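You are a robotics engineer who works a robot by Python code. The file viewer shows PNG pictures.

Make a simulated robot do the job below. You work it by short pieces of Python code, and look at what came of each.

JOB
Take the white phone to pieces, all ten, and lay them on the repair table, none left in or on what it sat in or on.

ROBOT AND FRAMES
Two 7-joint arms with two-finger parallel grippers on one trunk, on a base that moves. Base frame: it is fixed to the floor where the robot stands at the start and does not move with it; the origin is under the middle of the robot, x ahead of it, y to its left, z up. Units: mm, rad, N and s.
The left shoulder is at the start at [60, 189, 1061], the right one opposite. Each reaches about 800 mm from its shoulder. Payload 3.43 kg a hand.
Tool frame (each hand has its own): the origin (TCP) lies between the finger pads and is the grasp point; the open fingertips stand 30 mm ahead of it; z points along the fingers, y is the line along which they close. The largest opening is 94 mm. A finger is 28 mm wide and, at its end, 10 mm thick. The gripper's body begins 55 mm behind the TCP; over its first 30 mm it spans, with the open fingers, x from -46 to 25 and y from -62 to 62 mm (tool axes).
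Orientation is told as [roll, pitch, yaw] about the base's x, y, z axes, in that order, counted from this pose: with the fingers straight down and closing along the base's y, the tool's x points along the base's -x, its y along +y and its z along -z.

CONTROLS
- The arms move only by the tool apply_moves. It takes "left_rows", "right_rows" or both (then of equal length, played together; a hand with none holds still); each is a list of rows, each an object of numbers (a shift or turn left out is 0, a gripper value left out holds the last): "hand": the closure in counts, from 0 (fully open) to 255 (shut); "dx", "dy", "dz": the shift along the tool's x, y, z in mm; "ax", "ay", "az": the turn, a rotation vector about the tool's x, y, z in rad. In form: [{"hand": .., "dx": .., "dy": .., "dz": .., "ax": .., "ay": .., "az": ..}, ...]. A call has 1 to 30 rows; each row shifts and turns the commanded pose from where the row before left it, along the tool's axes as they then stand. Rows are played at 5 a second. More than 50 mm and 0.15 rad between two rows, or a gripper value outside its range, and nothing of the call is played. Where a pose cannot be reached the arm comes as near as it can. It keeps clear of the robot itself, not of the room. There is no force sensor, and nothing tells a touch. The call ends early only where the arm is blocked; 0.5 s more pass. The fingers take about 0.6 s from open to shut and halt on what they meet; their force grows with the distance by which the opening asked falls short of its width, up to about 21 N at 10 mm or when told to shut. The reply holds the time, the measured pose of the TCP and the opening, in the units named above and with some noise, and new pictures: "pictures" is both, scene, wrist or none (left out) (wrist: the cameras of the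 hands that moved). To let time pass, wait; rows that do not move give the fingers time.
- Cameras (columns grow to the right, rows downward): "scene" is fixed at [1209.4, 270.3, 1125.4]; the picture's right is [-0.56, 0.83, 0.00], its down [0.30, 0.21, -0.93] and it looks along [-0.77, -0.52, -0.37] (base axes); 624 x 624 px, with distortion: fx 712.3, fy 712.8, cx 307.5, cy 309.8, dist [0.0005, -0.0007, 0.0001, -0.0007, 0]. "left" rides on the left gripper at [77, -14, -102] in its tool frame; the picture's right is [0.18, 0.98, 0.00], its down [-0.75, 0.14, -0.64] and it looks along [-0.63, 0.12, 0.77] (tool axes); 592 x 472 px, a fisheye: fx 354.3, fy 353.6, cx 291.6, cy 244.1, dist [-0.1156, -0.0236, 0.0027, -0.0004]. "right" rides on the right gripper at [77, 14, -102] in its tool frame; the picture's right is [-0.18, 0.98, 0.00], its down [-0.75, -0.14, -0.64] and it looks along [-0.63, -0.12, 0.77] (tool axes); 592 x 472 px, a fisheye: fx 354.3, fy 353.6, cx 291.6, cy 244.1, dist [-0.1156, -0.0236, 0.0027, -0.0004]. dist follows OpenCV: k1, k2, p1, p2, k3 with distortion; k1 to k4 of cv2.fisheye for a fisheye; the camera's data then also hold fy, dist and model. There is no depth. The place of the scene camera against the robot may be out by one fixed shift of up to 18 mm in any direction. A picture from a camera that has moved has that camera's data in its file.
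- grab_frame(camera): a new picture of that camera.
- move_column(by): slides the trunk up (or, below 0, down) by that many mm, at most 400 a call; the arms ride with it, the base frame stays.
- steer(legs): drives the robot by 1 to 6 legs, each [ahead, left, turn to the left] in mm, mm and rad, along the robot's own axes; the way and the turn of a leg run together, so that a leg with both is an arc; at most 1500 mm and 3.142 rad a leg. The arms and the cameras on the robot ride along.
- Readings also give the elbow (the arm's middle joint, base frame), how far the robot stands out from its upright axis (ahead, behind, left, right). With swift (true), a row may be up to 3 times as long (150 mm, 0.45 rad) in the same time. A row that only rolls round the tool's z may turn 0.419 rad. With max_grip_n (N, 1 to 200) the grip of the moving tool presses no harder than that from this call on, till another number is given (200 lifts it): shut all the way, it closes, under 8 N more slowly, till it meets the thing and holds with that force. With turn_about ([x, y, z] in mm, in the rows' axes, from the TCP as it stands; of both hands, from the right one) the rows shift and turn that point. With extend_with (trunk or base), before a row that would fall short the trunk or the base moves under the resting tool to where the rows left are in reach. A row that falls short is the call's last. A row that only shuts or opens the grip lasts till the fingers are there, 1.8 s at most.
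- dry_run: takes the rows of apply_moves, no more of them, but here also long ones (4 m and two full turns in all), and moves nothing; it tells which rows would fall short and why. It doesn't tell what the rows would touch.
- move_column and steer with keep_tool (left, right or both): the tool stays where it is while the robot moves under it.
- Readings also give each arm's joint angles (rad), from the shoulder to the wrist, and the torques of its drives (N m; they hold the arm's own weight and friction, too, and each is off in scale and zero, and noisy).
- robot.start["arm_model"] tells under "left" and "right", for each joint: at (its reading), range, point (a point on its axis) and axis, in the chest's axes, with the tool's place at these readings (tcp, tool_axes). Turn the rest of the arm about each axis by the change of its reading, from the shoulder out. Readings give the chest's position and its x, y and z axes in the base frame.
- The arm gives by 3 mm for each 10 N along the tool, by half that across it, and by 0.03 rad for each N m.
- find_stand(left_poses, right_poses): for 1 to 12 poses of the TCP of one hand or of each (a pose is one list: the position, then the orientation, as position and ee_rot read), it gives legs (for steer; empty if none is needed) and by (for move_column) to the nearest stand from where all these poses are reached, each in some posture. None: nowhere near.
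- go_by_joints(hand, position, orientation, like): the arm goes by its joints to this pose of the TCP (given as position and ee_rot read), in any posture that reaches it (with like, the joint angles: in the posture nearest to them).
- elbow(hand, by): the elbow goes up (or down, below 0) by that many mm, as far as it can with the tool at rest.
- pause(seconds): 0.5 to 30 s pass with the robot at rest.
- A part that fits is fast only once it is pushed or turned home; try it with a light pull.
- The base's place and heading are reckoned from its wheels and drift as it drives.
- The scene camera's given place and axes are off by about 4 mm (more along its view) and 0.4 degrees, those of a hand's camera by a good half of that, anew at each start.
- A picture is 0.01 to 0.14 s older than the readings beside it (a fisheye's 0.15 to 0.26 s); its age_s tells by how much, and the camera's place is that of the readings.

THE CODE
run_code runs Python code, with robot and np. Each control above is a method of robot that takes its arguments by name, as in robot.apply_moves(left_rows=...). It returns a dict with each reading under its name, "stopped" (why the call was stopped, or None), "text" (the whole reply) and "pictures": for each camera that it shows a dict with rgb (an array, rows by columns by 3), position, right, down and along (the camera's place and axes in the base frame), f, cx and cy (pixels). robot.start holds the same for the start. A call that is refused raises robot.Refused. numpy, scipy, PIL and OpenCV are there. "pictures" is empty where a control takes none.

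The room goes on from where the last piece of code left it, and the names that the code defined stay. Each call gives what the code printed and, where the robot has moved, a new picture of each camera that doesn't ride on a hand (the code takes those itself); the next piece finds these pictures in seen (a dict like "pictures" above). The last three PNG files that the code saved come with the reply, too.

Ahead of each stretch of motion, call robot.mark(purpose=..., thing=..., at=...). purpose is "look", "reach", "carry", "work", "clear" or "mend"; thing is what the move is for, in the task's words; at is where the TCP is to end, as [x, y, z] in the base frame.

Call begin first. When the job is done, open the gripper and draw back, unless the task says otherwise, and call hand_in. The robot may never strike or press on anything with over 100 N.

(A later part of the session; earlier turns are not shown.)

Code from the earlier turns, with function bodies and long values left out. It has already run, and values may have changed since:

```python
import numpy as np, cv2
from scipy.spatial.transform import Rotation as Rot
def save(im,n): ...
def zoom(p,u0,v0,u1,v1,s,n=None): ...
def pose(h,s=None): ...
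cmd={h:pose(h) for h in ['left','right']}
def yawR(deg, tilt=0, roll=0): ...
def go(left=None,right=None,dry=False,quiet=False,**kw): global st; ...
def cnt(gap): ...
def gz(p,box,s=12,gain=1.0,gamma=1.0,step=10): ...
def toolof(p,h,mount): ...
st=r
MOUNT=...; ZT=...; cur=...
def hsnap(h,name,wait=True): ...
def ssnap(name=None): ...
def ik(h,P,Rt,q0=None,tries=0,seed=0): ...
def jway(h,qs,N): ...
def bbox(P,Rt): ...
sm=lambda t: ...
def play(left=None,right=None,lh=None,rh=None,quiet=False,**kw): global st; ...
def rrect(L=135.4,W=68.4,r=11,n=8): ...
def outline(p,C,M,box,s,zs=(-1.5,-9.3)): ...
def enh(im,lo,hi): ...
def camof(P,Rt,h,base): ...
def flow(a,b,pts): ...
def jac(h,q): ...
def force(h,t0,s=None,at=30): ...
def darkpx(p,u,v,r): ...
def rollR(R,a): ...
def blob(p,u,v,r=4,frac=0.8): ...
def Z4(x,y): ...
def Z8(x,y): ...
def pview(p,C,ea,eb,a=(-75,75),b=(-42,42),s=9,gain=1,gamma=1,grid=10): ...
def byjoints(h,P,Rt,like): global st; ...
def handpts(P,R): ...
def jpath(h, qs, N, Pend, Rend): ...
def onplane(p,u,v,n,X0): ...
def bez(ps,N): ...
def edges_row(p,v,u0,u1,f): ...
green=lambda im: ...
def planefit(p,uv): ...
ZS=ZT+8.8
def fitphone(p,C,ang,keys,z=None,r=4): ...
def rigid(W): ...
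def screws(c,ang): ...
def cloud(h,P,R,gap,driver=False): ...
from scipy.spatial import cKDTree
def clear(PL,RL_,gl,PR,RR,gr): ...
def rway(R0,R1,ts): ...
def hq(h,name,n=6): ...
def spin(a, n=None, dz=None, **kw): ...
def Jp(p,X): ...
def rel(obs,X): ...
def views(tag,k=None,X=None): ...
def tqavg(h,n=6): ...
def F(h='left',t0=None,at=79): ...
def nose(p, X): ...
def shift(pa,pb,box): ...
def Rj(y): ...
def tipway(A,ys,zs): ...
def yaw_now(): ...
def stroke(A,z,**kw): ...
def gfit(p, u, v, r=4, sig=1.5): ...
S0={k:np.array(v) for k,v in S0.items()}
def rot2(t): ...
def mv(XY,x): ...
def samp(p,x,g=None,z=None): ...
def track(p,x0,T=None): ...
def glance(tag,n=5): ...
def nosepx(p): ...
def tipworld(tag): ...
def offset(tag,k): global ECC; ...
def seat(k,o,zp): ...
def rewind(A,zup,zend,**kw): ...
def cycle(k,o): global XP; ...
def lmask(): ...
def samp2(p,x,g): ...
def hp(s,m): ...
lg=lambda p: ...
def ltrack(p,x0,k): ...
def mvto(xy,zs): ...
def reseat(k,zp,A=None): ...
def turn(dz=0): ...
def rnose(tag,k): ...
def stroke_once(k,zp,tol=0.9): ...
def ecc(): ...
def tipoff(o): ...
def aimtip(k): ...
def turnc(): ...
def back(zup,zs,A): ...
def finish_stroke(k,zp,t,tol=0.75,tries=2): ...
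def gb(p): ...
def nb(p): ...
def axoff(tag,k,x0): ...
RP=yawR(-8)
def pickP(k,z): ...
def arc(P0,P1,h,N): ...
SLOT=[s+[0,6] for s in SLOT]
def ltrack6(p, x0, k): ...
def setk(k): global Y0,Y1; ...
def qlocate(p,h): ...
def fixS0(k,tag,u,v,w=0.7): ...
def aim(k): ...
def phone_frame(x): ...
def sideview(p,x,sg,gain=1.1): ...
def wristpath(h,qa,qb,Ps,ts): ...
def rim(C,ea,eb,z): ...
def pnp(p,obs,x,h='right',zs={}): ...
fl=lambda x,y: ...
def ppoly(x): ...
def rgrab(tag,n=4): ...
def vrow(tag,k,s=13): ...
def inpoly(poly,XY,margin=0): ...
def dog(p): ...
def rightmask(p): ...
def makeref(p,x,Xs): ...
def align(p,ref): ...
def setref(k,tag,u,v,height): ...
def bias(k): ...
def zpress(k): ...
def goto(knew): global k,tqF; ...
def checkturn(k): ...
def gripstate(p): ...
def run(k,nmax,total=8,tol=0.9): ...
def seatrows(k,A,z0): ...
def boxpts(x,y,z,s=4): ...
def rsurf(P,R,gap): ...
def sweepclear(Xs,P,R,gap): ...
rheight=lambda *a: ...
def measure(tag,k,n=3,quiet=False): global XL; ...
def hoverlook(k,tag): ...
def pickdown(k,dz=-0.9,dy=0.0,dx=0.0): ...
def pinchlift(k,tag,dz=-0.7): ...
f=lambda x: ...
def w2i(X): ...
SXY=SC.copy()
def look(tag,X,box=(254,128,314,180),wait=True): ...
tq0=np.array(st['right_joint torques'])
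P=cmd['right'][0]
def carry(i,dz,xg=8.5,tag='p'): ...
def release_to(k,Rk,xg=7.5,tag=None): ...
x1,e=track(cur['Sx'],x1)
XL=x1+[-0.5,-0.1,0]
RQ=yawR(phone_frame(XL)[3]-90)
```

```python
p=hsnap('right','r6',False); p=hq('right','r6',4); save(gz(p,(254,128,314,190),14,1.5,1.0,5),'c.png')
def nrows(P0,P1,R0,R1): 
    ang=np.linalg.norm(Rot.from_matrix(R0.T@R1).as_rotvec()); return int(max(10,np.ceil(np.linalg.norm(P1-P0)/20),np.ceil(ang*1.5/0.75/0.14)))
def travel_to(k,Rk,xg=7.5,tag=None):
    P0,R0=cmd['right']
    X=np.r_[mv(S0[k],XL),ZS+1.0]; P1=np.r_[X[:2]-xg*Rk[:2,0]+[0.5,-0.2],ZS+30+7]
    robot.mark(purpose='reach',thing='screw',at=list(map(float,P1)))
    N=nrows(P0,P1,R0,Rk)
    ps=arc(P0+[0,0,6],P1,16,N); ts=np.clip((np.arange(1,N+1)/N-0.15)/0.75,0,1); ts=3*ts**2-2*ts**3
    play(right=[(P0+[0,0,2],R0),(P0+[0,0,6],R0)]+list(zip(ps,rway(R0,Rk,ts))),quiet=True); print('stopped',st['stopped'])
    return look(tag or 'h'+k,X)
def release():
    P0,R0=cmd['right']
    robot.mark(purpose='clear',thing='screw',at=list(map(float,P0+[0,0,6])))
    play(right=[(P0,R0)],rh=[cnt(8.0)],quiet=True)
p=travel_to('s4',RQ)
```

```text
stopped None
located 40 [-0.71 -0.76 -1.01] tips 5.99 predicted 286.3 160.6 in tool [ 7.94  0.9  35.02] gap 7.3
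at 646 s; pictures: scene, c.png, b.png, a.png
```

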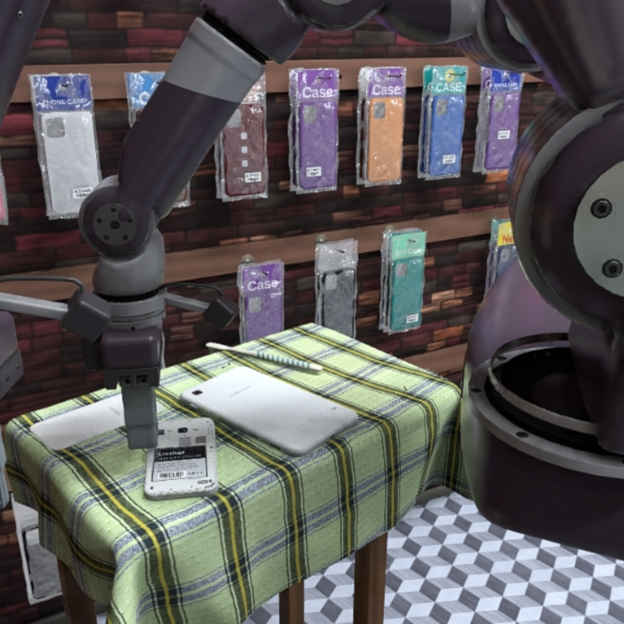

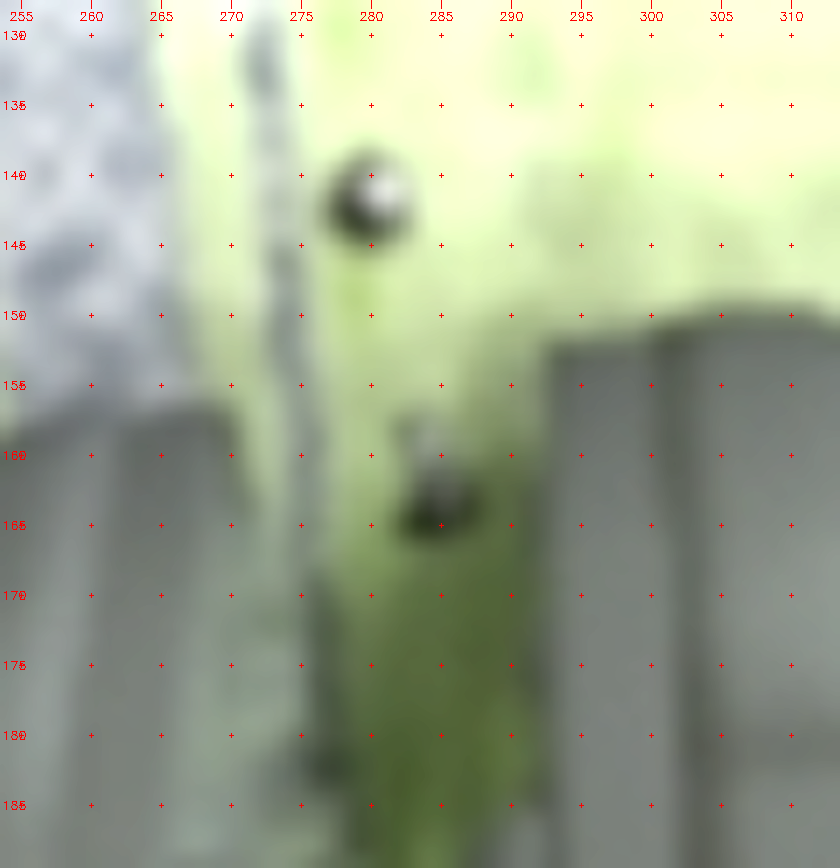

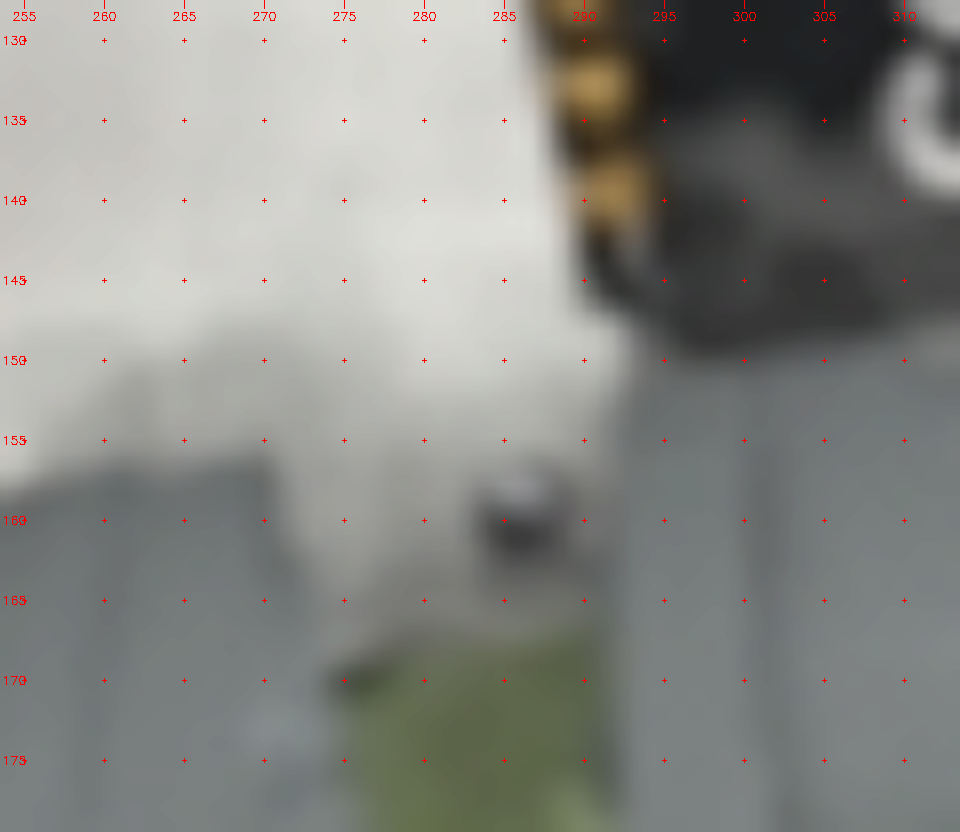

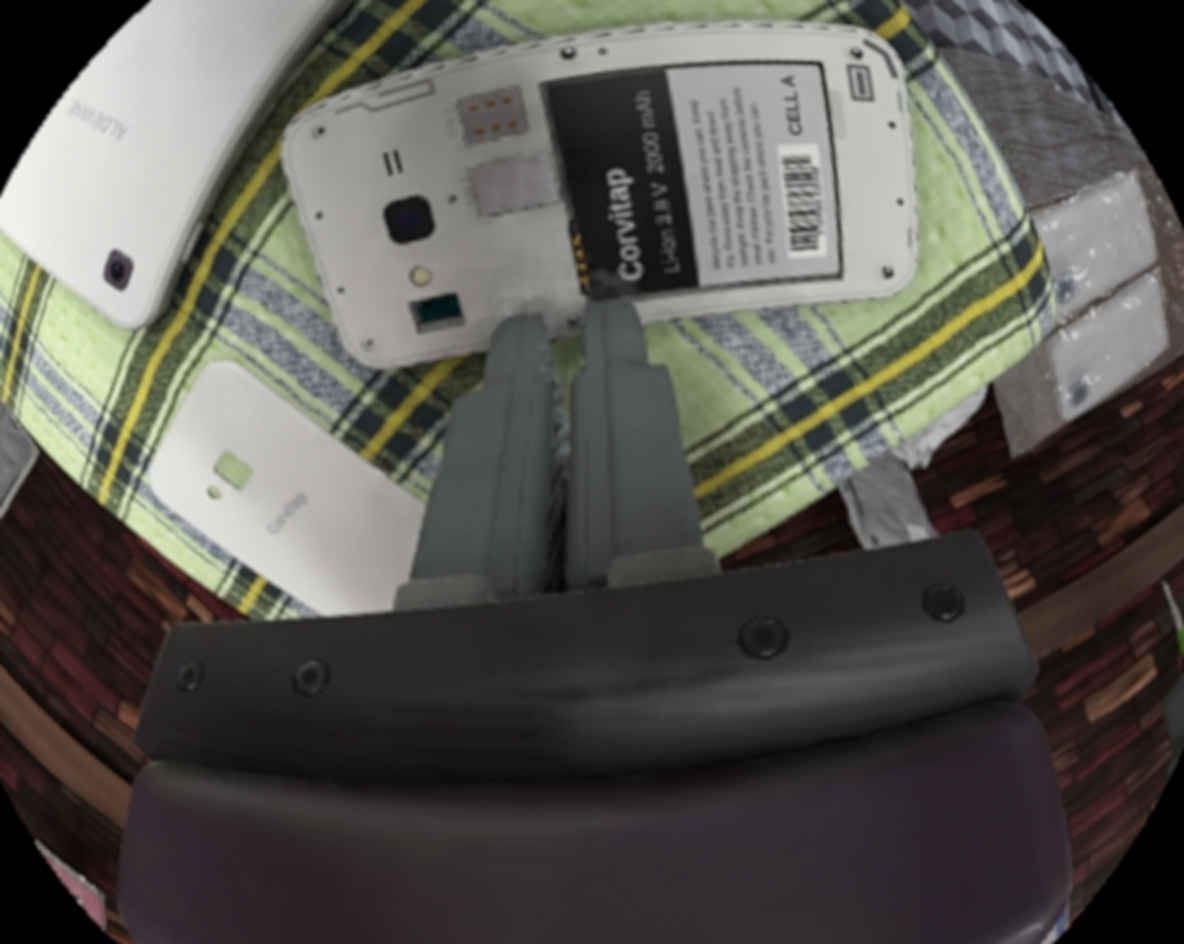

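```python
def down(k,tag,dy,dx=0.0,dz=-0.2):
    global tq0
    tq0=np.array(st['right_joint torques']); P0,Rk=cmd['right']
    P=np.r_[P0[:2]+dy*Rk[:2,1]+dx*Rk[:2,0],ZS+30+dz]
    robot.mark(purpose='reach',thing='screw',at=list(map(float,P)))
    go(right=[dict(P=P+[0,0,2.5],R=Rk,n=2),dict(P=P,R=Rk,n=2)],quiet=True)
    p=look(tag,np.r_[mv(S0[k],XL),ZS+1]); print(force('right',tq0)); return p
p=down('s4','d4',1.0,0.5)
```

```text
located 35 [-0.44  0.15 -0.28] tips -0.48 predicted 282.0 170.2 in tool [ 6.98 -0.96 28.54] gap 7.4
[-0.6 -0.1 -2.4]
at 648 s; pictures: scene, b.png, a.png
```

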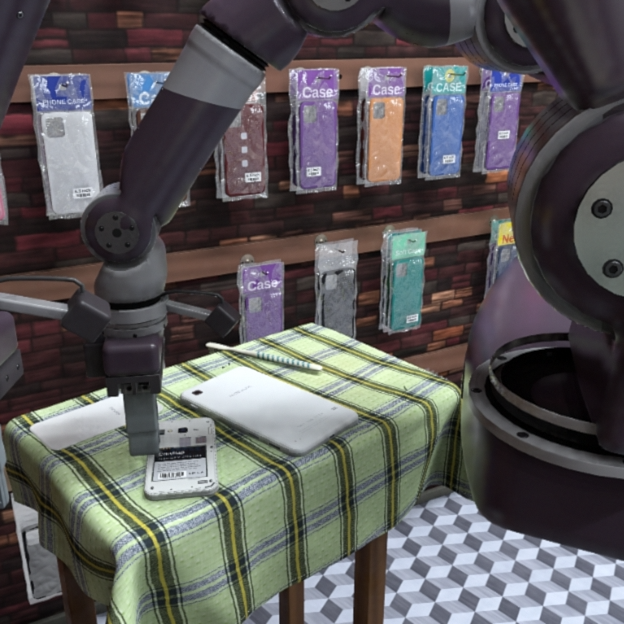

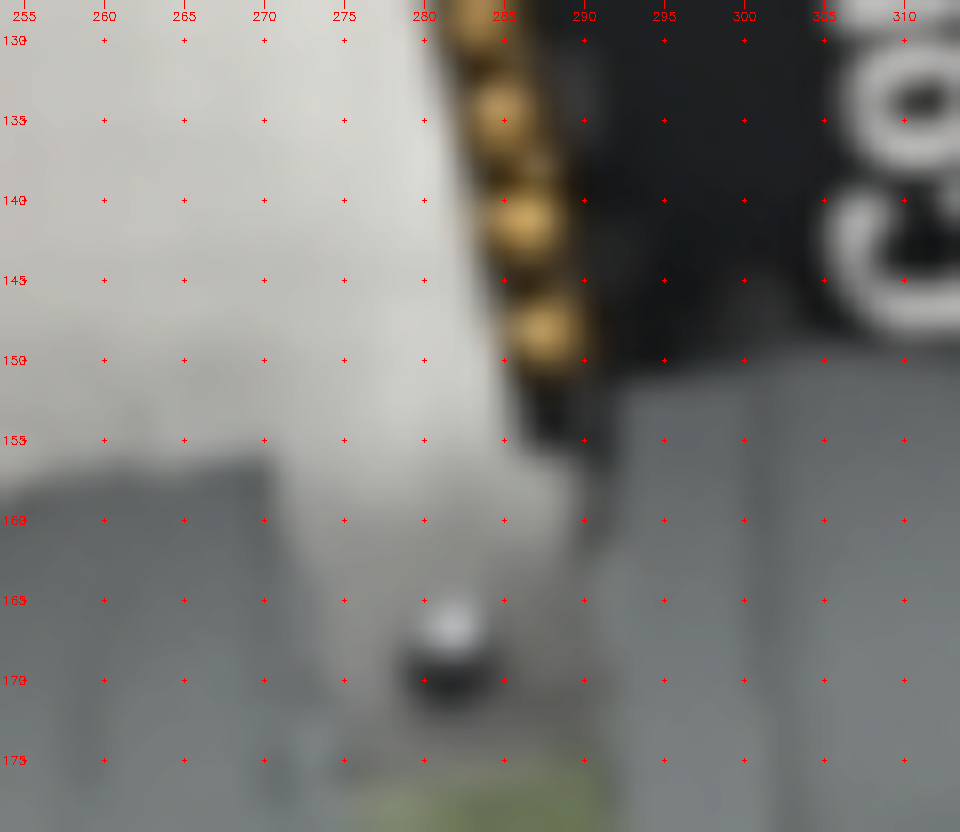

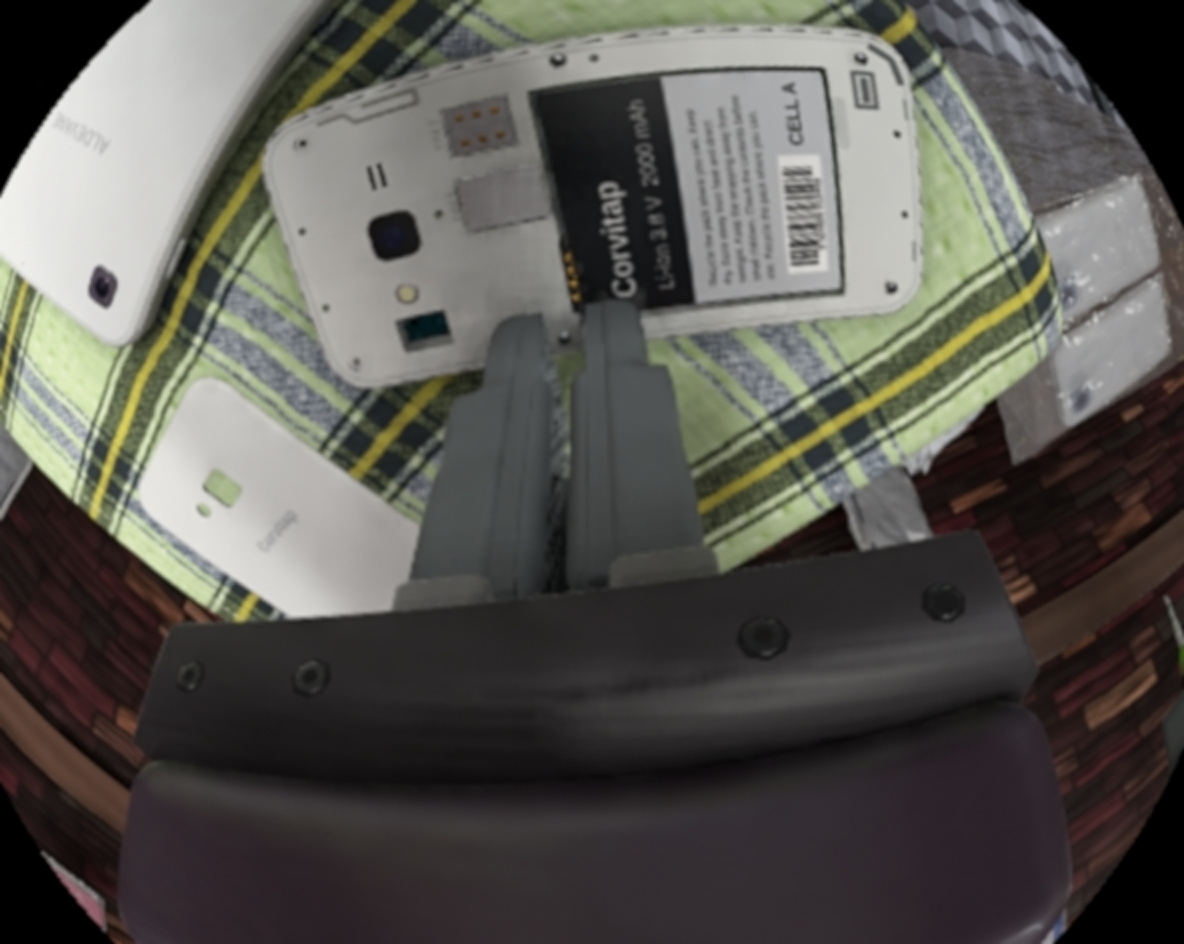

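```python
def pinch(k,tag,dz=0.0):
    P,Rk=cmd['right']; P=P+[0,0,dz]
    go(right=[dict(P=P,R=Rk,hand=253,n=1,ramp=False)],quiet=True); print('gap',st['right_finger_gap'],force('right',tq0))
    robot.mark(purpose='carry',thing='screw',at=list(map(float,P+[0,0,8])))
    play(right=[(P+[0,0,z],Rk) for z in (1.5,3.5,6,8)],quiet=True)
    p=look(tag,np.r_[mv(S0[k],XL),ZS]); print(force('right',tq0)); return p
p=pinch('s4','l4')
```

```text
gap 1.5 [ 0.8  0.3 -2.5]
located 39 [-0.54 -0.72 -1.18] tips 6.62 predicted 283.7 160.4 in tool [ 7.46 -0.33 36.66] gap 1.5
[ 0.1  0.2 -0.1]
at 650 s; pictures: scene, b.png, a.png
```

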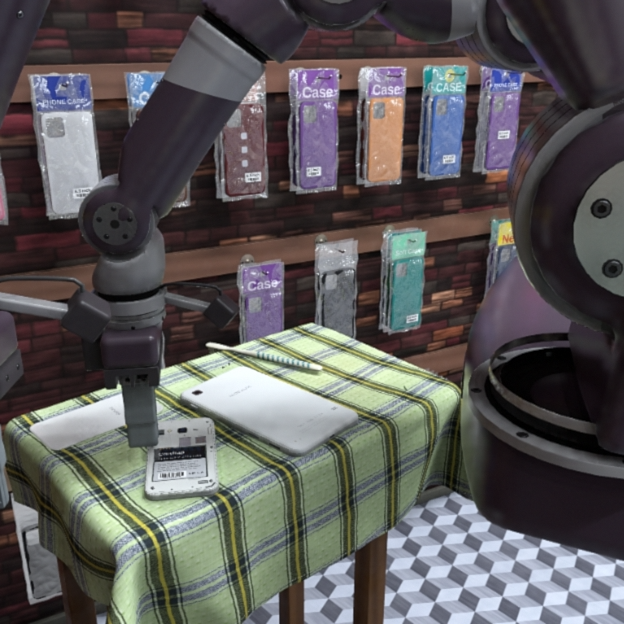

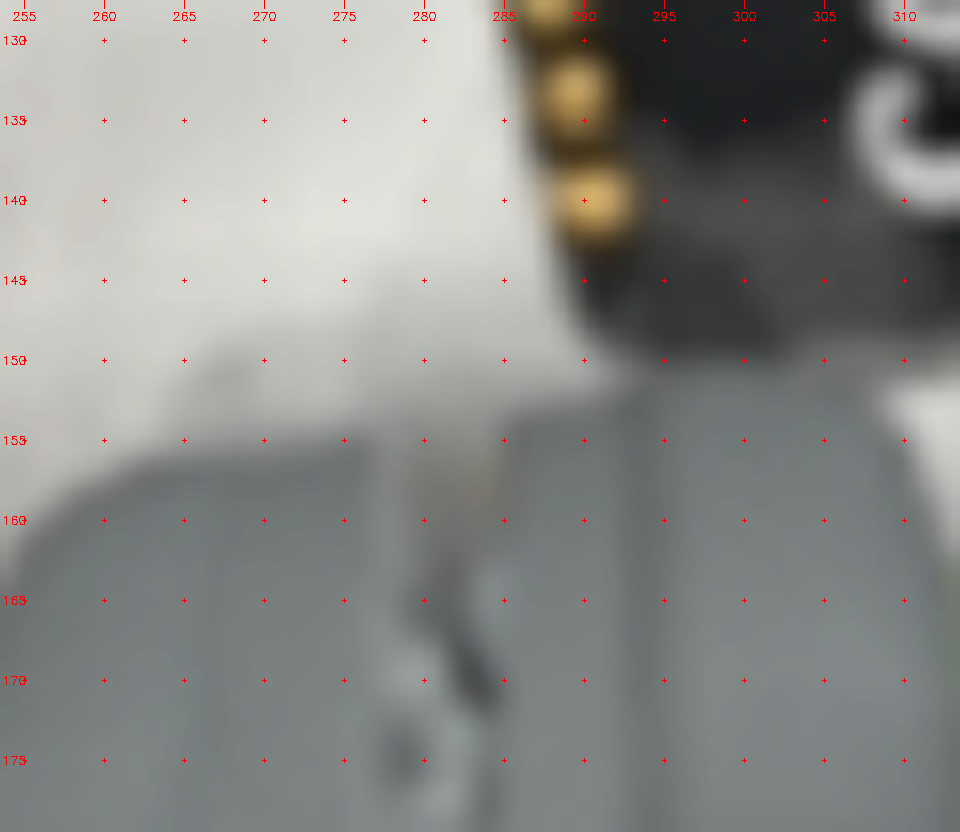

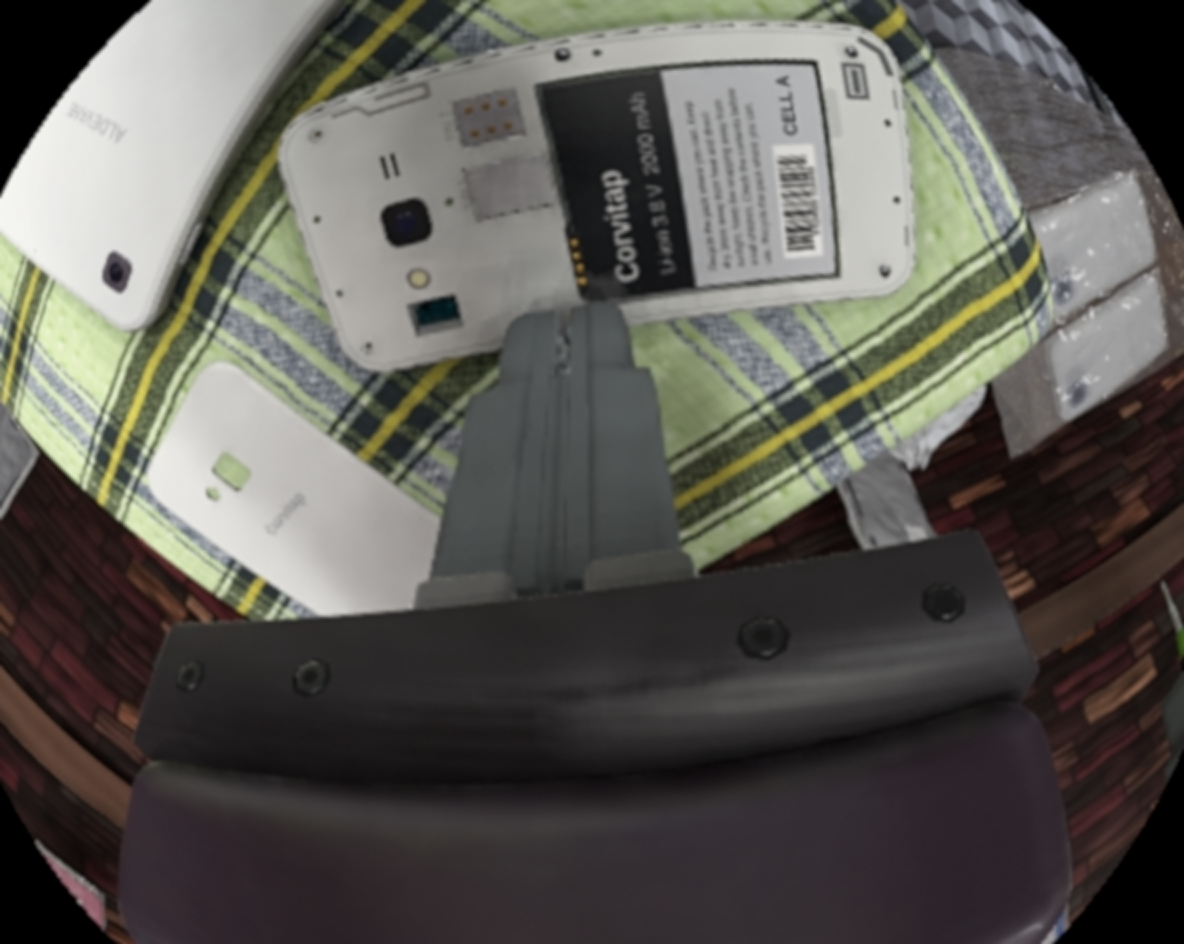

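```python
def carry(i,dz,xg=8.5,tag='p'):
    P0,R0=cmd['right']; PD=np.r_[SLOT[i]-xg*RP[:2,0],ZT+30+dz]
    robot.mark(purpose='carry',thing='screw',at=list(map(float,PD)))
    N=nrows(P0,PD,R0,RP)
    ps=arc(P0,PD+[0,0,4],14,N); ts=np.clip(np.arange(1,N+1)/N/0.8,0,1); ts=3*ts**2-2*ts**3
    w=list(zip(ps,rway(R0,RP,ts)))+[(PD+[0,0,1.3],RP),(PD,RP)]
    play(right=w,quiet=True)
    print('stopped',st['stopped'],'gap',st['right_finger_gap'],'reading',(pose('right',st)[0]-cmd['right'][0]).round(1))
    release()
    p=hsnap('right',tag,False); p=hq('right',tag,4)
    save(gz(p,(254,100,314,190),10,1.5,1.0,5),'c.png'); return p
SLOT[2]=np.array([584.5,-295.0])
p=carry(2,1.7,7.5,'p4')
x1,e=track(ssnap('Sx'),XL); x1,e=track(cur['Sx'],x1); print(x1,e); XL=x1+[-0.5,-0.1,0]
RQ=yawR(phone_frame(XL)[3]-90)
```

```text
stopped None gap 1.5 reading [0.2 0.3 0.4]
[-12.79774868   1.95052952   0.41165658] 0.01981973648071289
at 653 s; pictures: scene, c.png
```

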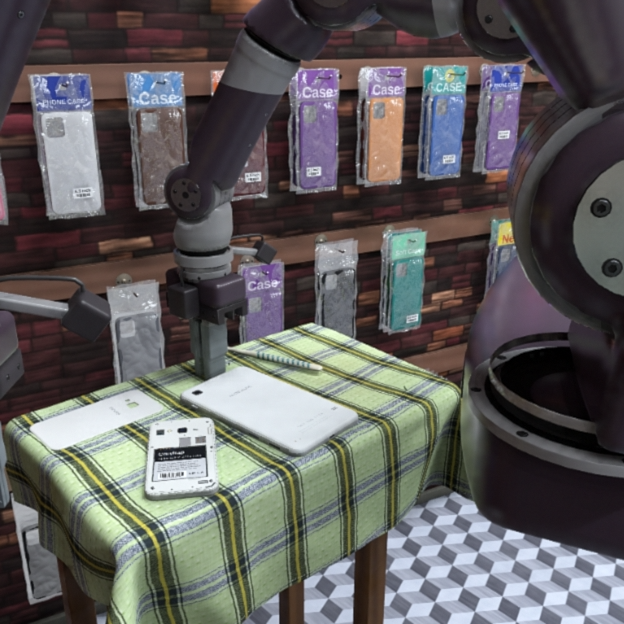

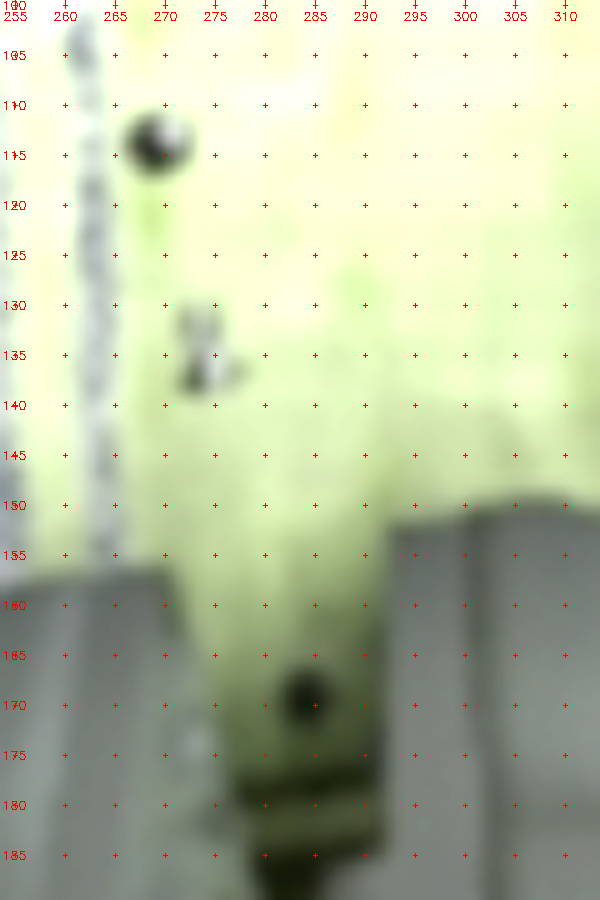

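```python
p=travel_to('s3',RQ)
```

```text
stopped None
located 38 [-0.59  0.32 -0.86] tips 6.14 predicted 284.5 162.3 in tool [ 7.180e+00 -1.000e-02  3.518e+01] gap 7.1
at 657 s; pictures: scene, b.png, a.png
```

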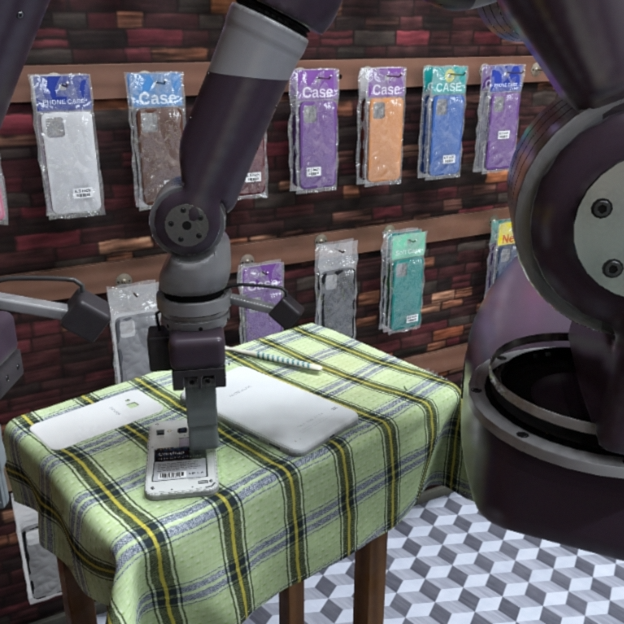

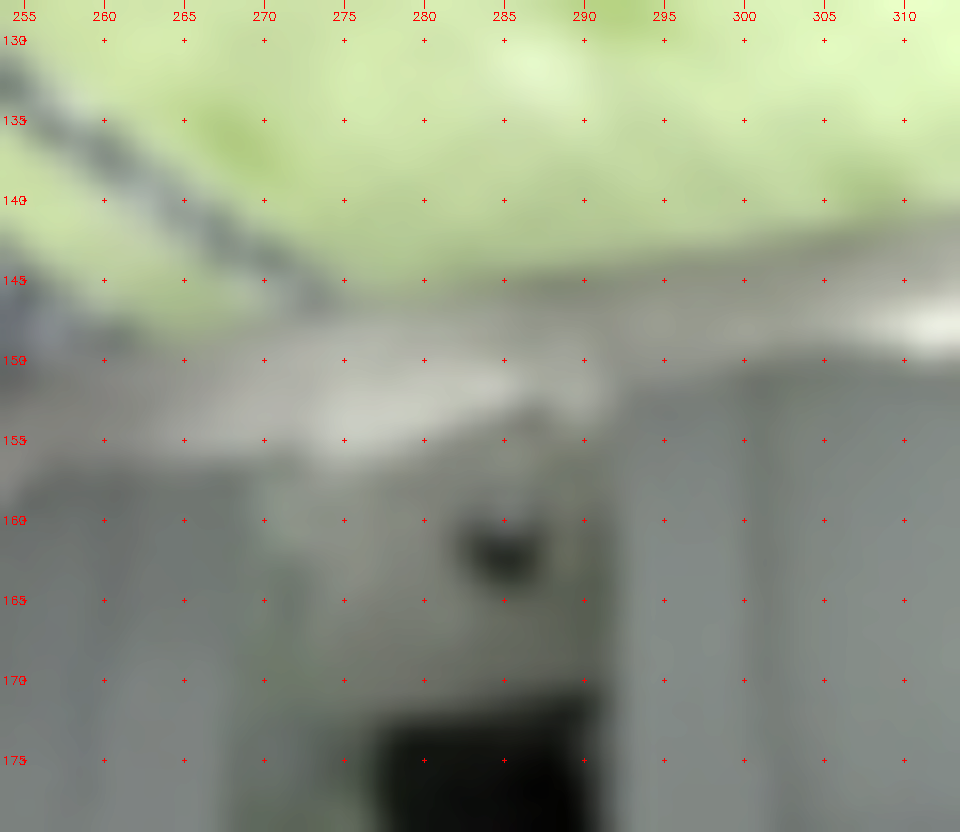

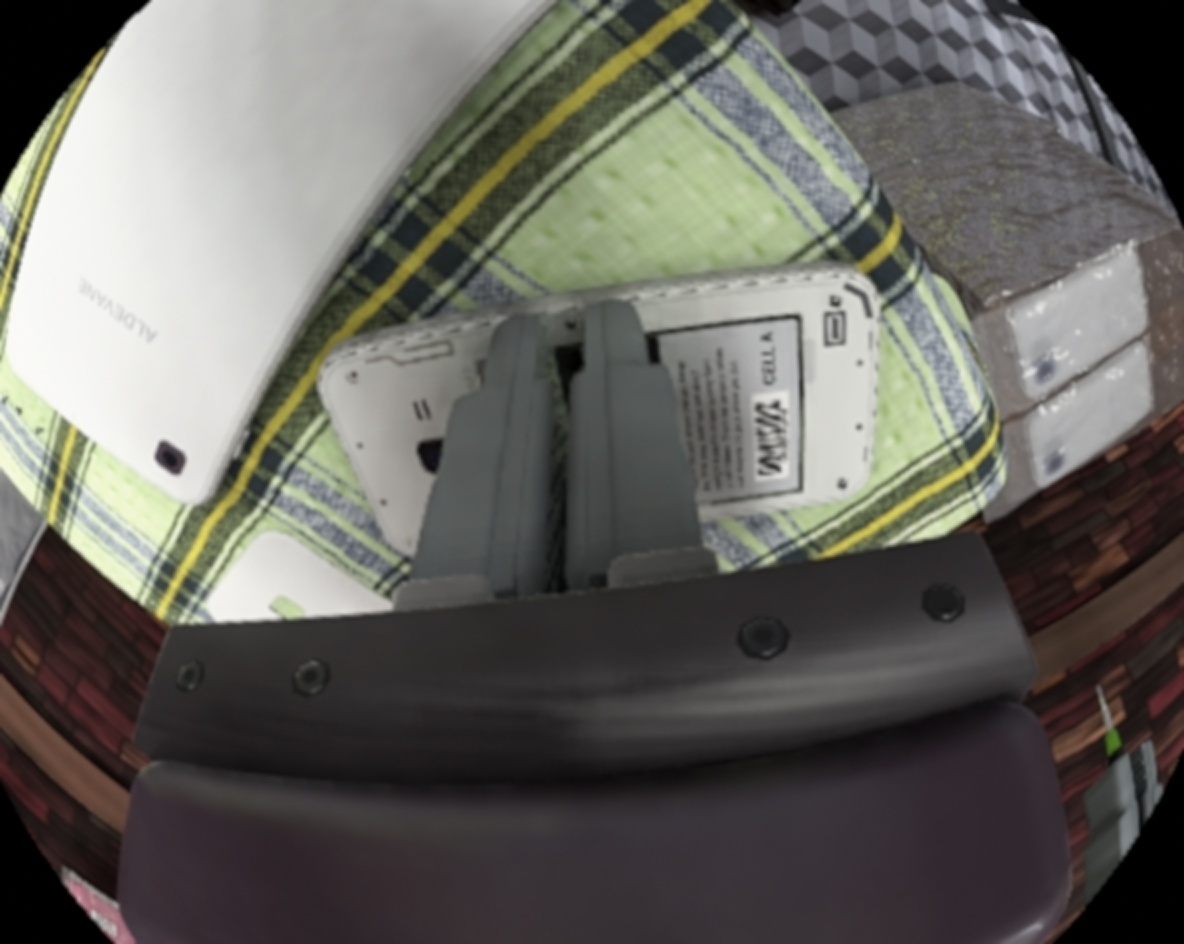

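```python
p=down('s3','d3',0.4,0.0,0.3)
```

```text
located 35 [-0.44 -0.07 -0.53] tips -0.23 predicted 283.5 168.2 in tool [ 7.68 -0.2  28.78] gap 7.1
[0.2 0.3 0.1]
at 659 s; pictures: scene, b.png, a.png
```

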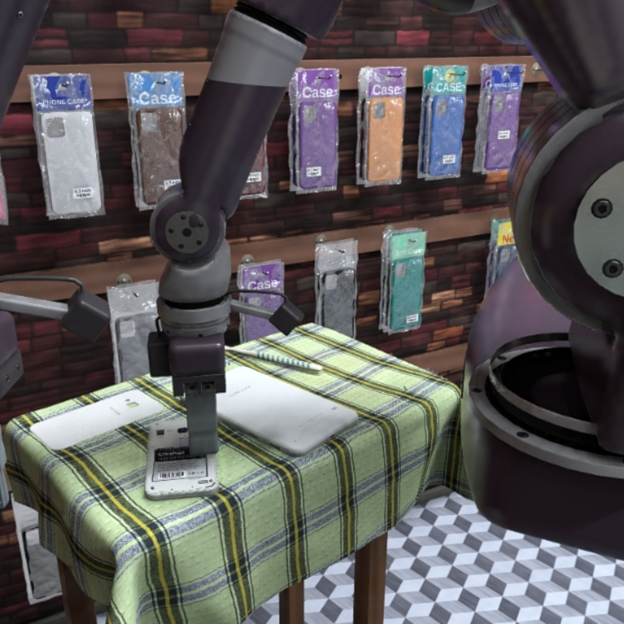

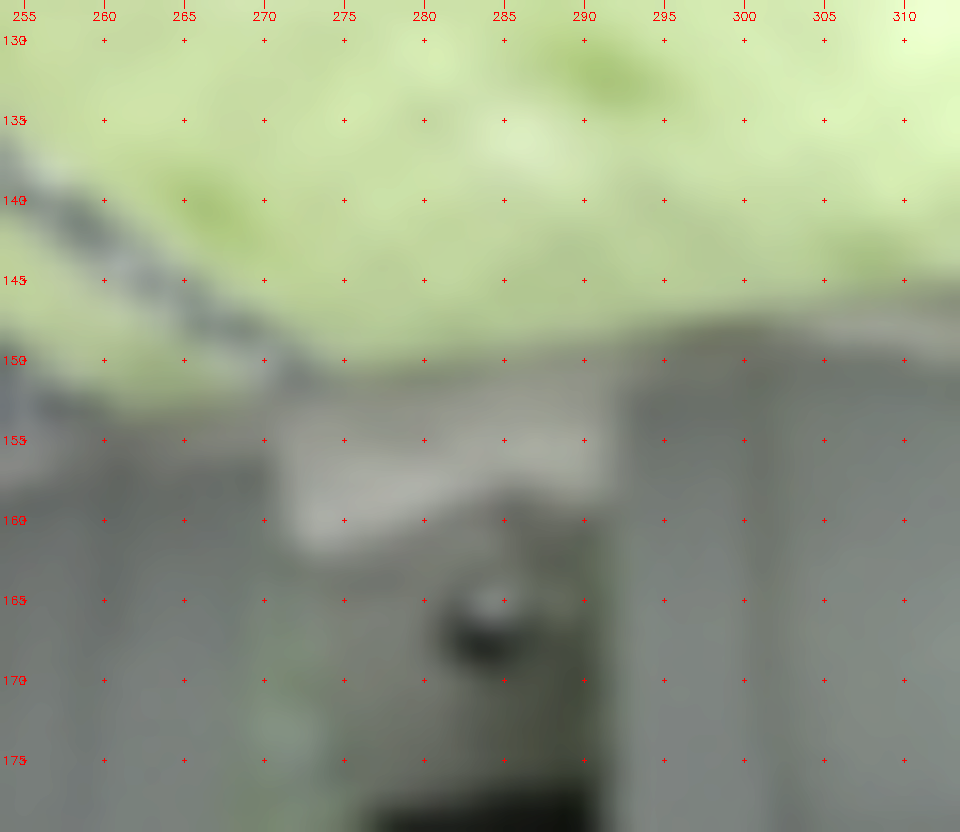

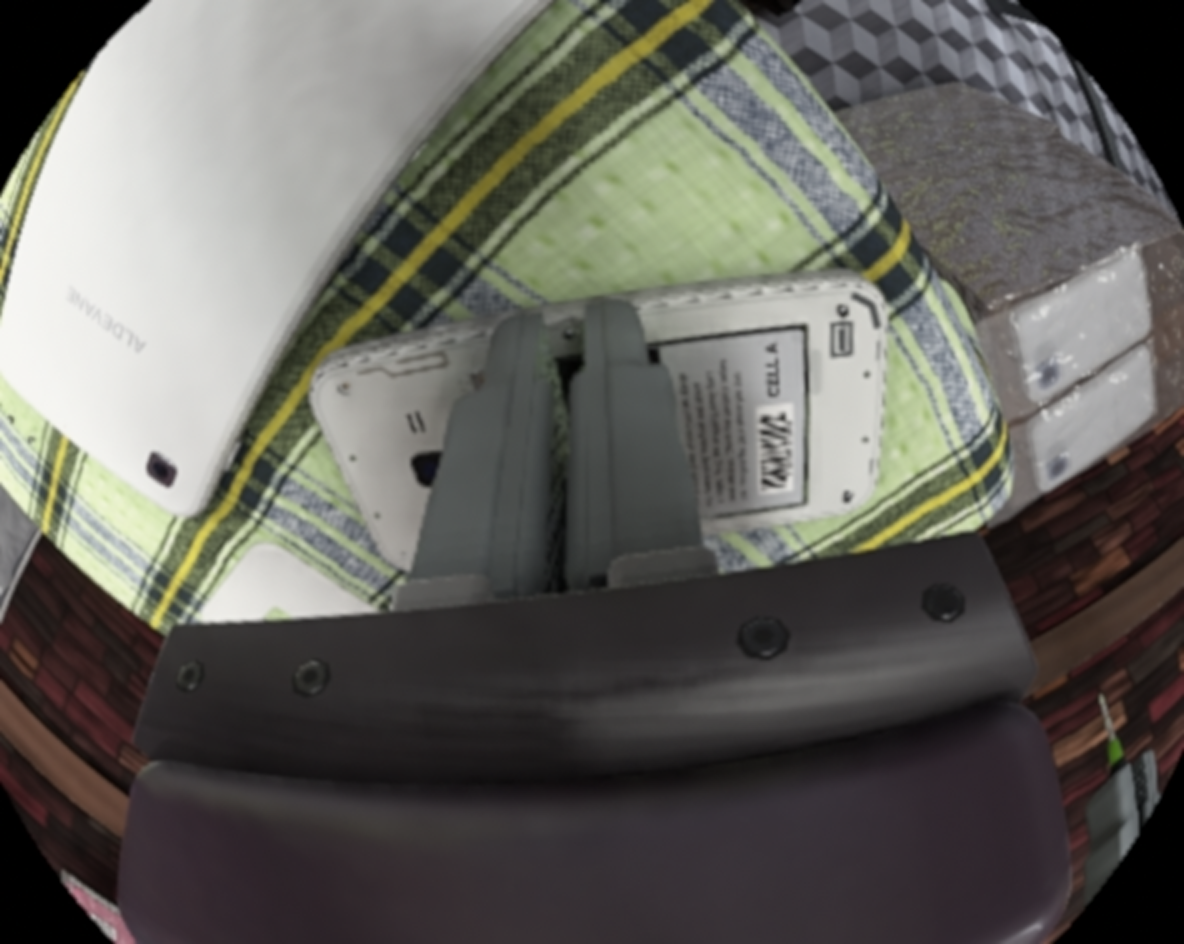

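```python
def pinch(k,tag,dz=0.0,dy=0.0):
    P,Rk=cmd['right']; P=P+[0,0,dz]+dy*Rk[:,1]
    go(right=([dict(P=P,R=Rk,n=1)] if dy or dz else [])+[dict(P=P,R=Rk,hand=253,n=1,ramp=False)],quiet=True); print('gap',st['right_finger_gap'],force('right',tq0))
    robot.mark(purpose='carry',thing='screw',at=list(map(float,P+[0,0,8])))
    play(right=[(P+[0,0,z],Rk) for z in (1.5,3.5,6,8)],quiet=True)
    p=look(tag,np.r_[mv(S0[k],XL),ZS]); print(force('right',tq0)); return p
p=pinch('s3','l3',-0.1,0.6)
```

```text
gap 1.2 [-0.1  0.9 -0.5]
located 37 [-0.08 -0.04 -0.46] tips 7.74 predicted 281.9 158.3 in tool [ 8.09 -1.04 37.71] gap 1.2
[ 0.2  0.  -0.3]
at 661 s; pictures: scene, b.png, a.png
```

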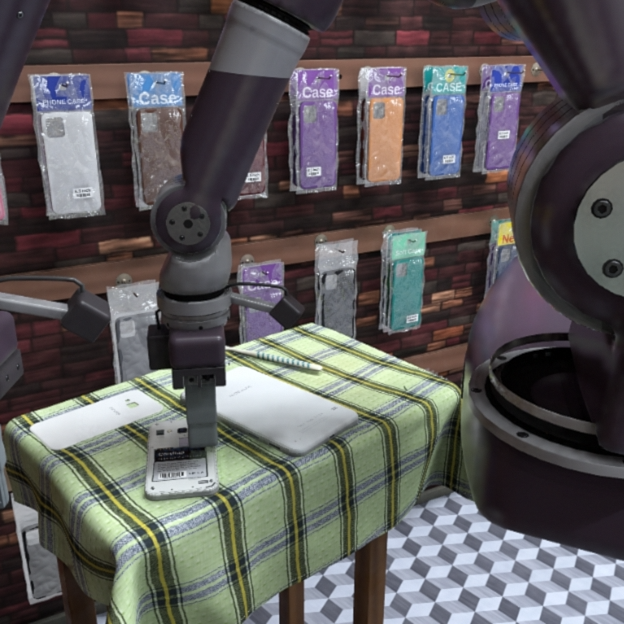

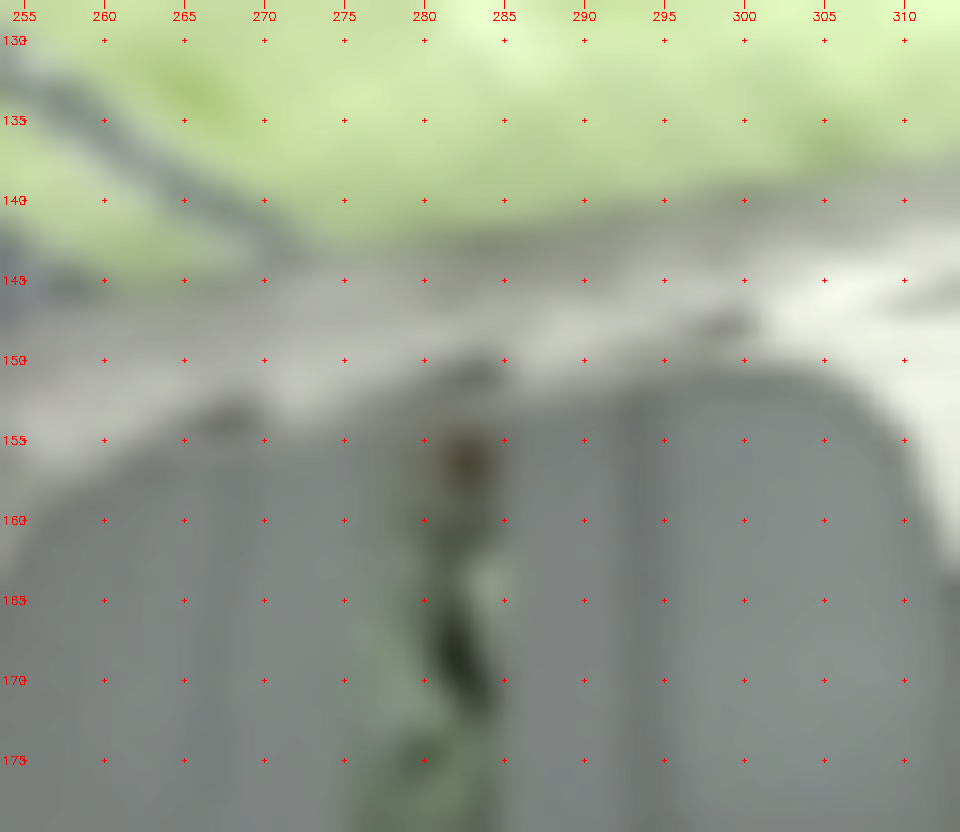

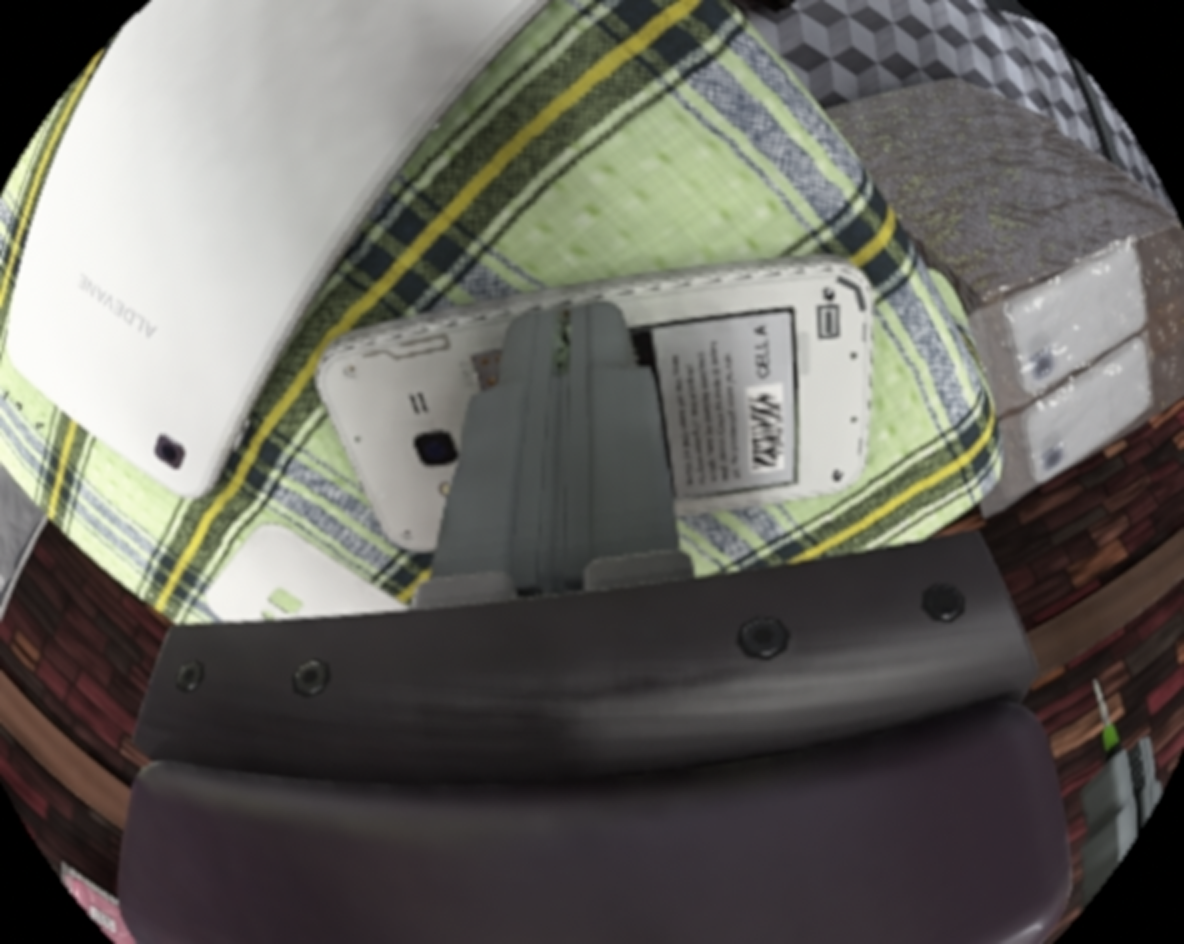

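```python
SLOT[3]=np.array([615.,-298.]); SLOT[4]=np.array([628.,-300.]); SLOT[5]=np.array([641.,-302.])
p=carry(3,1.7,8.0,'p3')
x1,e=track(ssnap('Sx'),XL); x1,e=track(cur['Sx'],x1); print(x1,e); XL=x1+[-0.5,-0.1,0]
RQ=yawR(phone_frame(XL)[3]-90)
save(gz(p,(234,60,334,190),7,1.3,1.0,10),'c.png')
print(mv(S0['s2'],XL),mv(S0['s1'],XL))
for k in ('s1','s2'):
    print(k,ik('right',np.r_[mv(S0[k],XL)-7.5*RQ[:2,0],ZS+30],RQ,np.array(st['right_joint angles'])))
```

```text
stopped None gap 1.2 reading [0.4 0.1 0.3]
[-12.71928032   1.94558895   0.41433936] 0.020103931427001953
[ 817.33381144 -175.42485537] [ 779.15296837 -137.75483629]
s1 (np.float64(4.6102674470846124e-05), array([-6.73566542e-01,  7.97802027e-01,  3.55270149e-01,  1.54834834e+00,
        5.49697665e-05,  4.38259115e-01,  7.55856347e-02]))
s2 (np.float64(3.4966377674640047e-05), array([-6.71996713e-01,  9.52781055e-01,  2.54887921e-01,  1.32607941e+00,
        4.53813876e-05,  6.05931176e-01,  7.40282812e-02]))
at 664 s; pictures: scene, c.png
```

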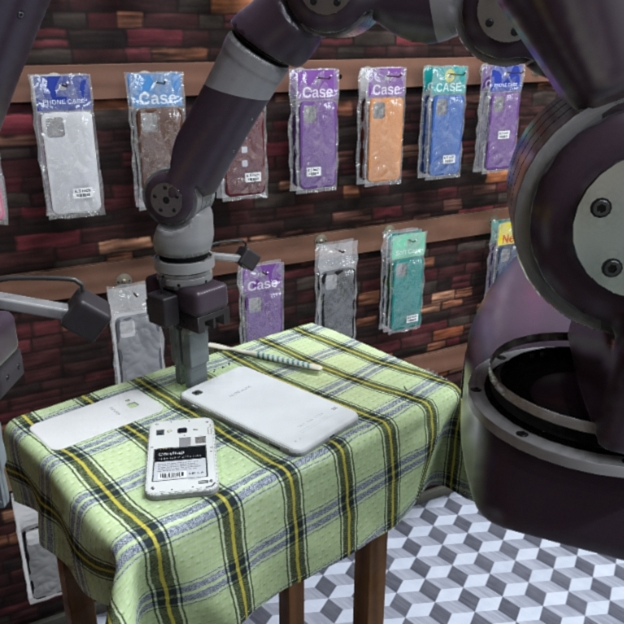

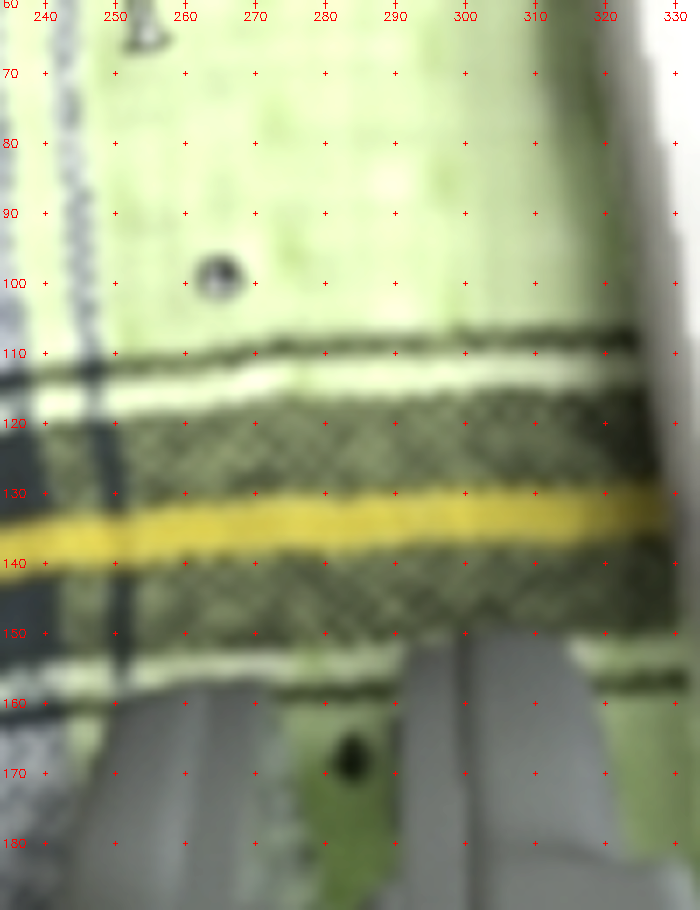

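```python
for k in ('s1','s2'):
    for z in (0,40): print(k,clear(*cmd['left'],11,np.r_[mv(S0[k],XL)-7.5*RQ[:2,0],ZS+30+z],RQ,8))
```

```text
s1 70.6528139558806
s1 61.409892537477326
s2 20.983546189258863
s2 20.277276798498878
at 664 s; pictures: none, as the robot has not moved
```

```python
A=cloud('left',*cmd['left'],11,True)
for yaw in (-48,-30,-8):
    Rk=yawR(yaw); P=np.r_[mv(S0['s2'],XL)-7.5*Rk[:2,0],ZS+30]
    B=cloud('right',P,Rk,8); d,i=cKDTree(A).query(B); j=d.argmin(); print(yaw,d[j],Rk.T@(B[j]-P),cmd['left'][1].T@(A[i[j]]-cmd['left'][0]))
print(st['right_elbow'] if 'right_elbow' in st else [k for k in st if 'elbow' in k])
```

```text
-48 21.011995259907877 [ -46.   62. -130.] [ 25. -62. -55.]
-30 35.705054396175825 [ -46.    46.5 -130. ] [ 25. -62. -55.]
-8 47.80427026183844 [ -46.    15.5 -130. ] [ 25. -62. -55.]
[570.3, -129.5, 1175.4]
at 664 s; pictures: none, as the robot has not moved
```

```python
p=travel_to('s2',yawR(-28),7.0)
```

```text
stopped None
located 0 [ 2.08 -0.46  1.28] tips 8.28 predicted 281.8 155.6 in tool [ 9.63 -0.77 37.27] gap 6.8
at 668 s; pictures: scene, b.png, a.png
```

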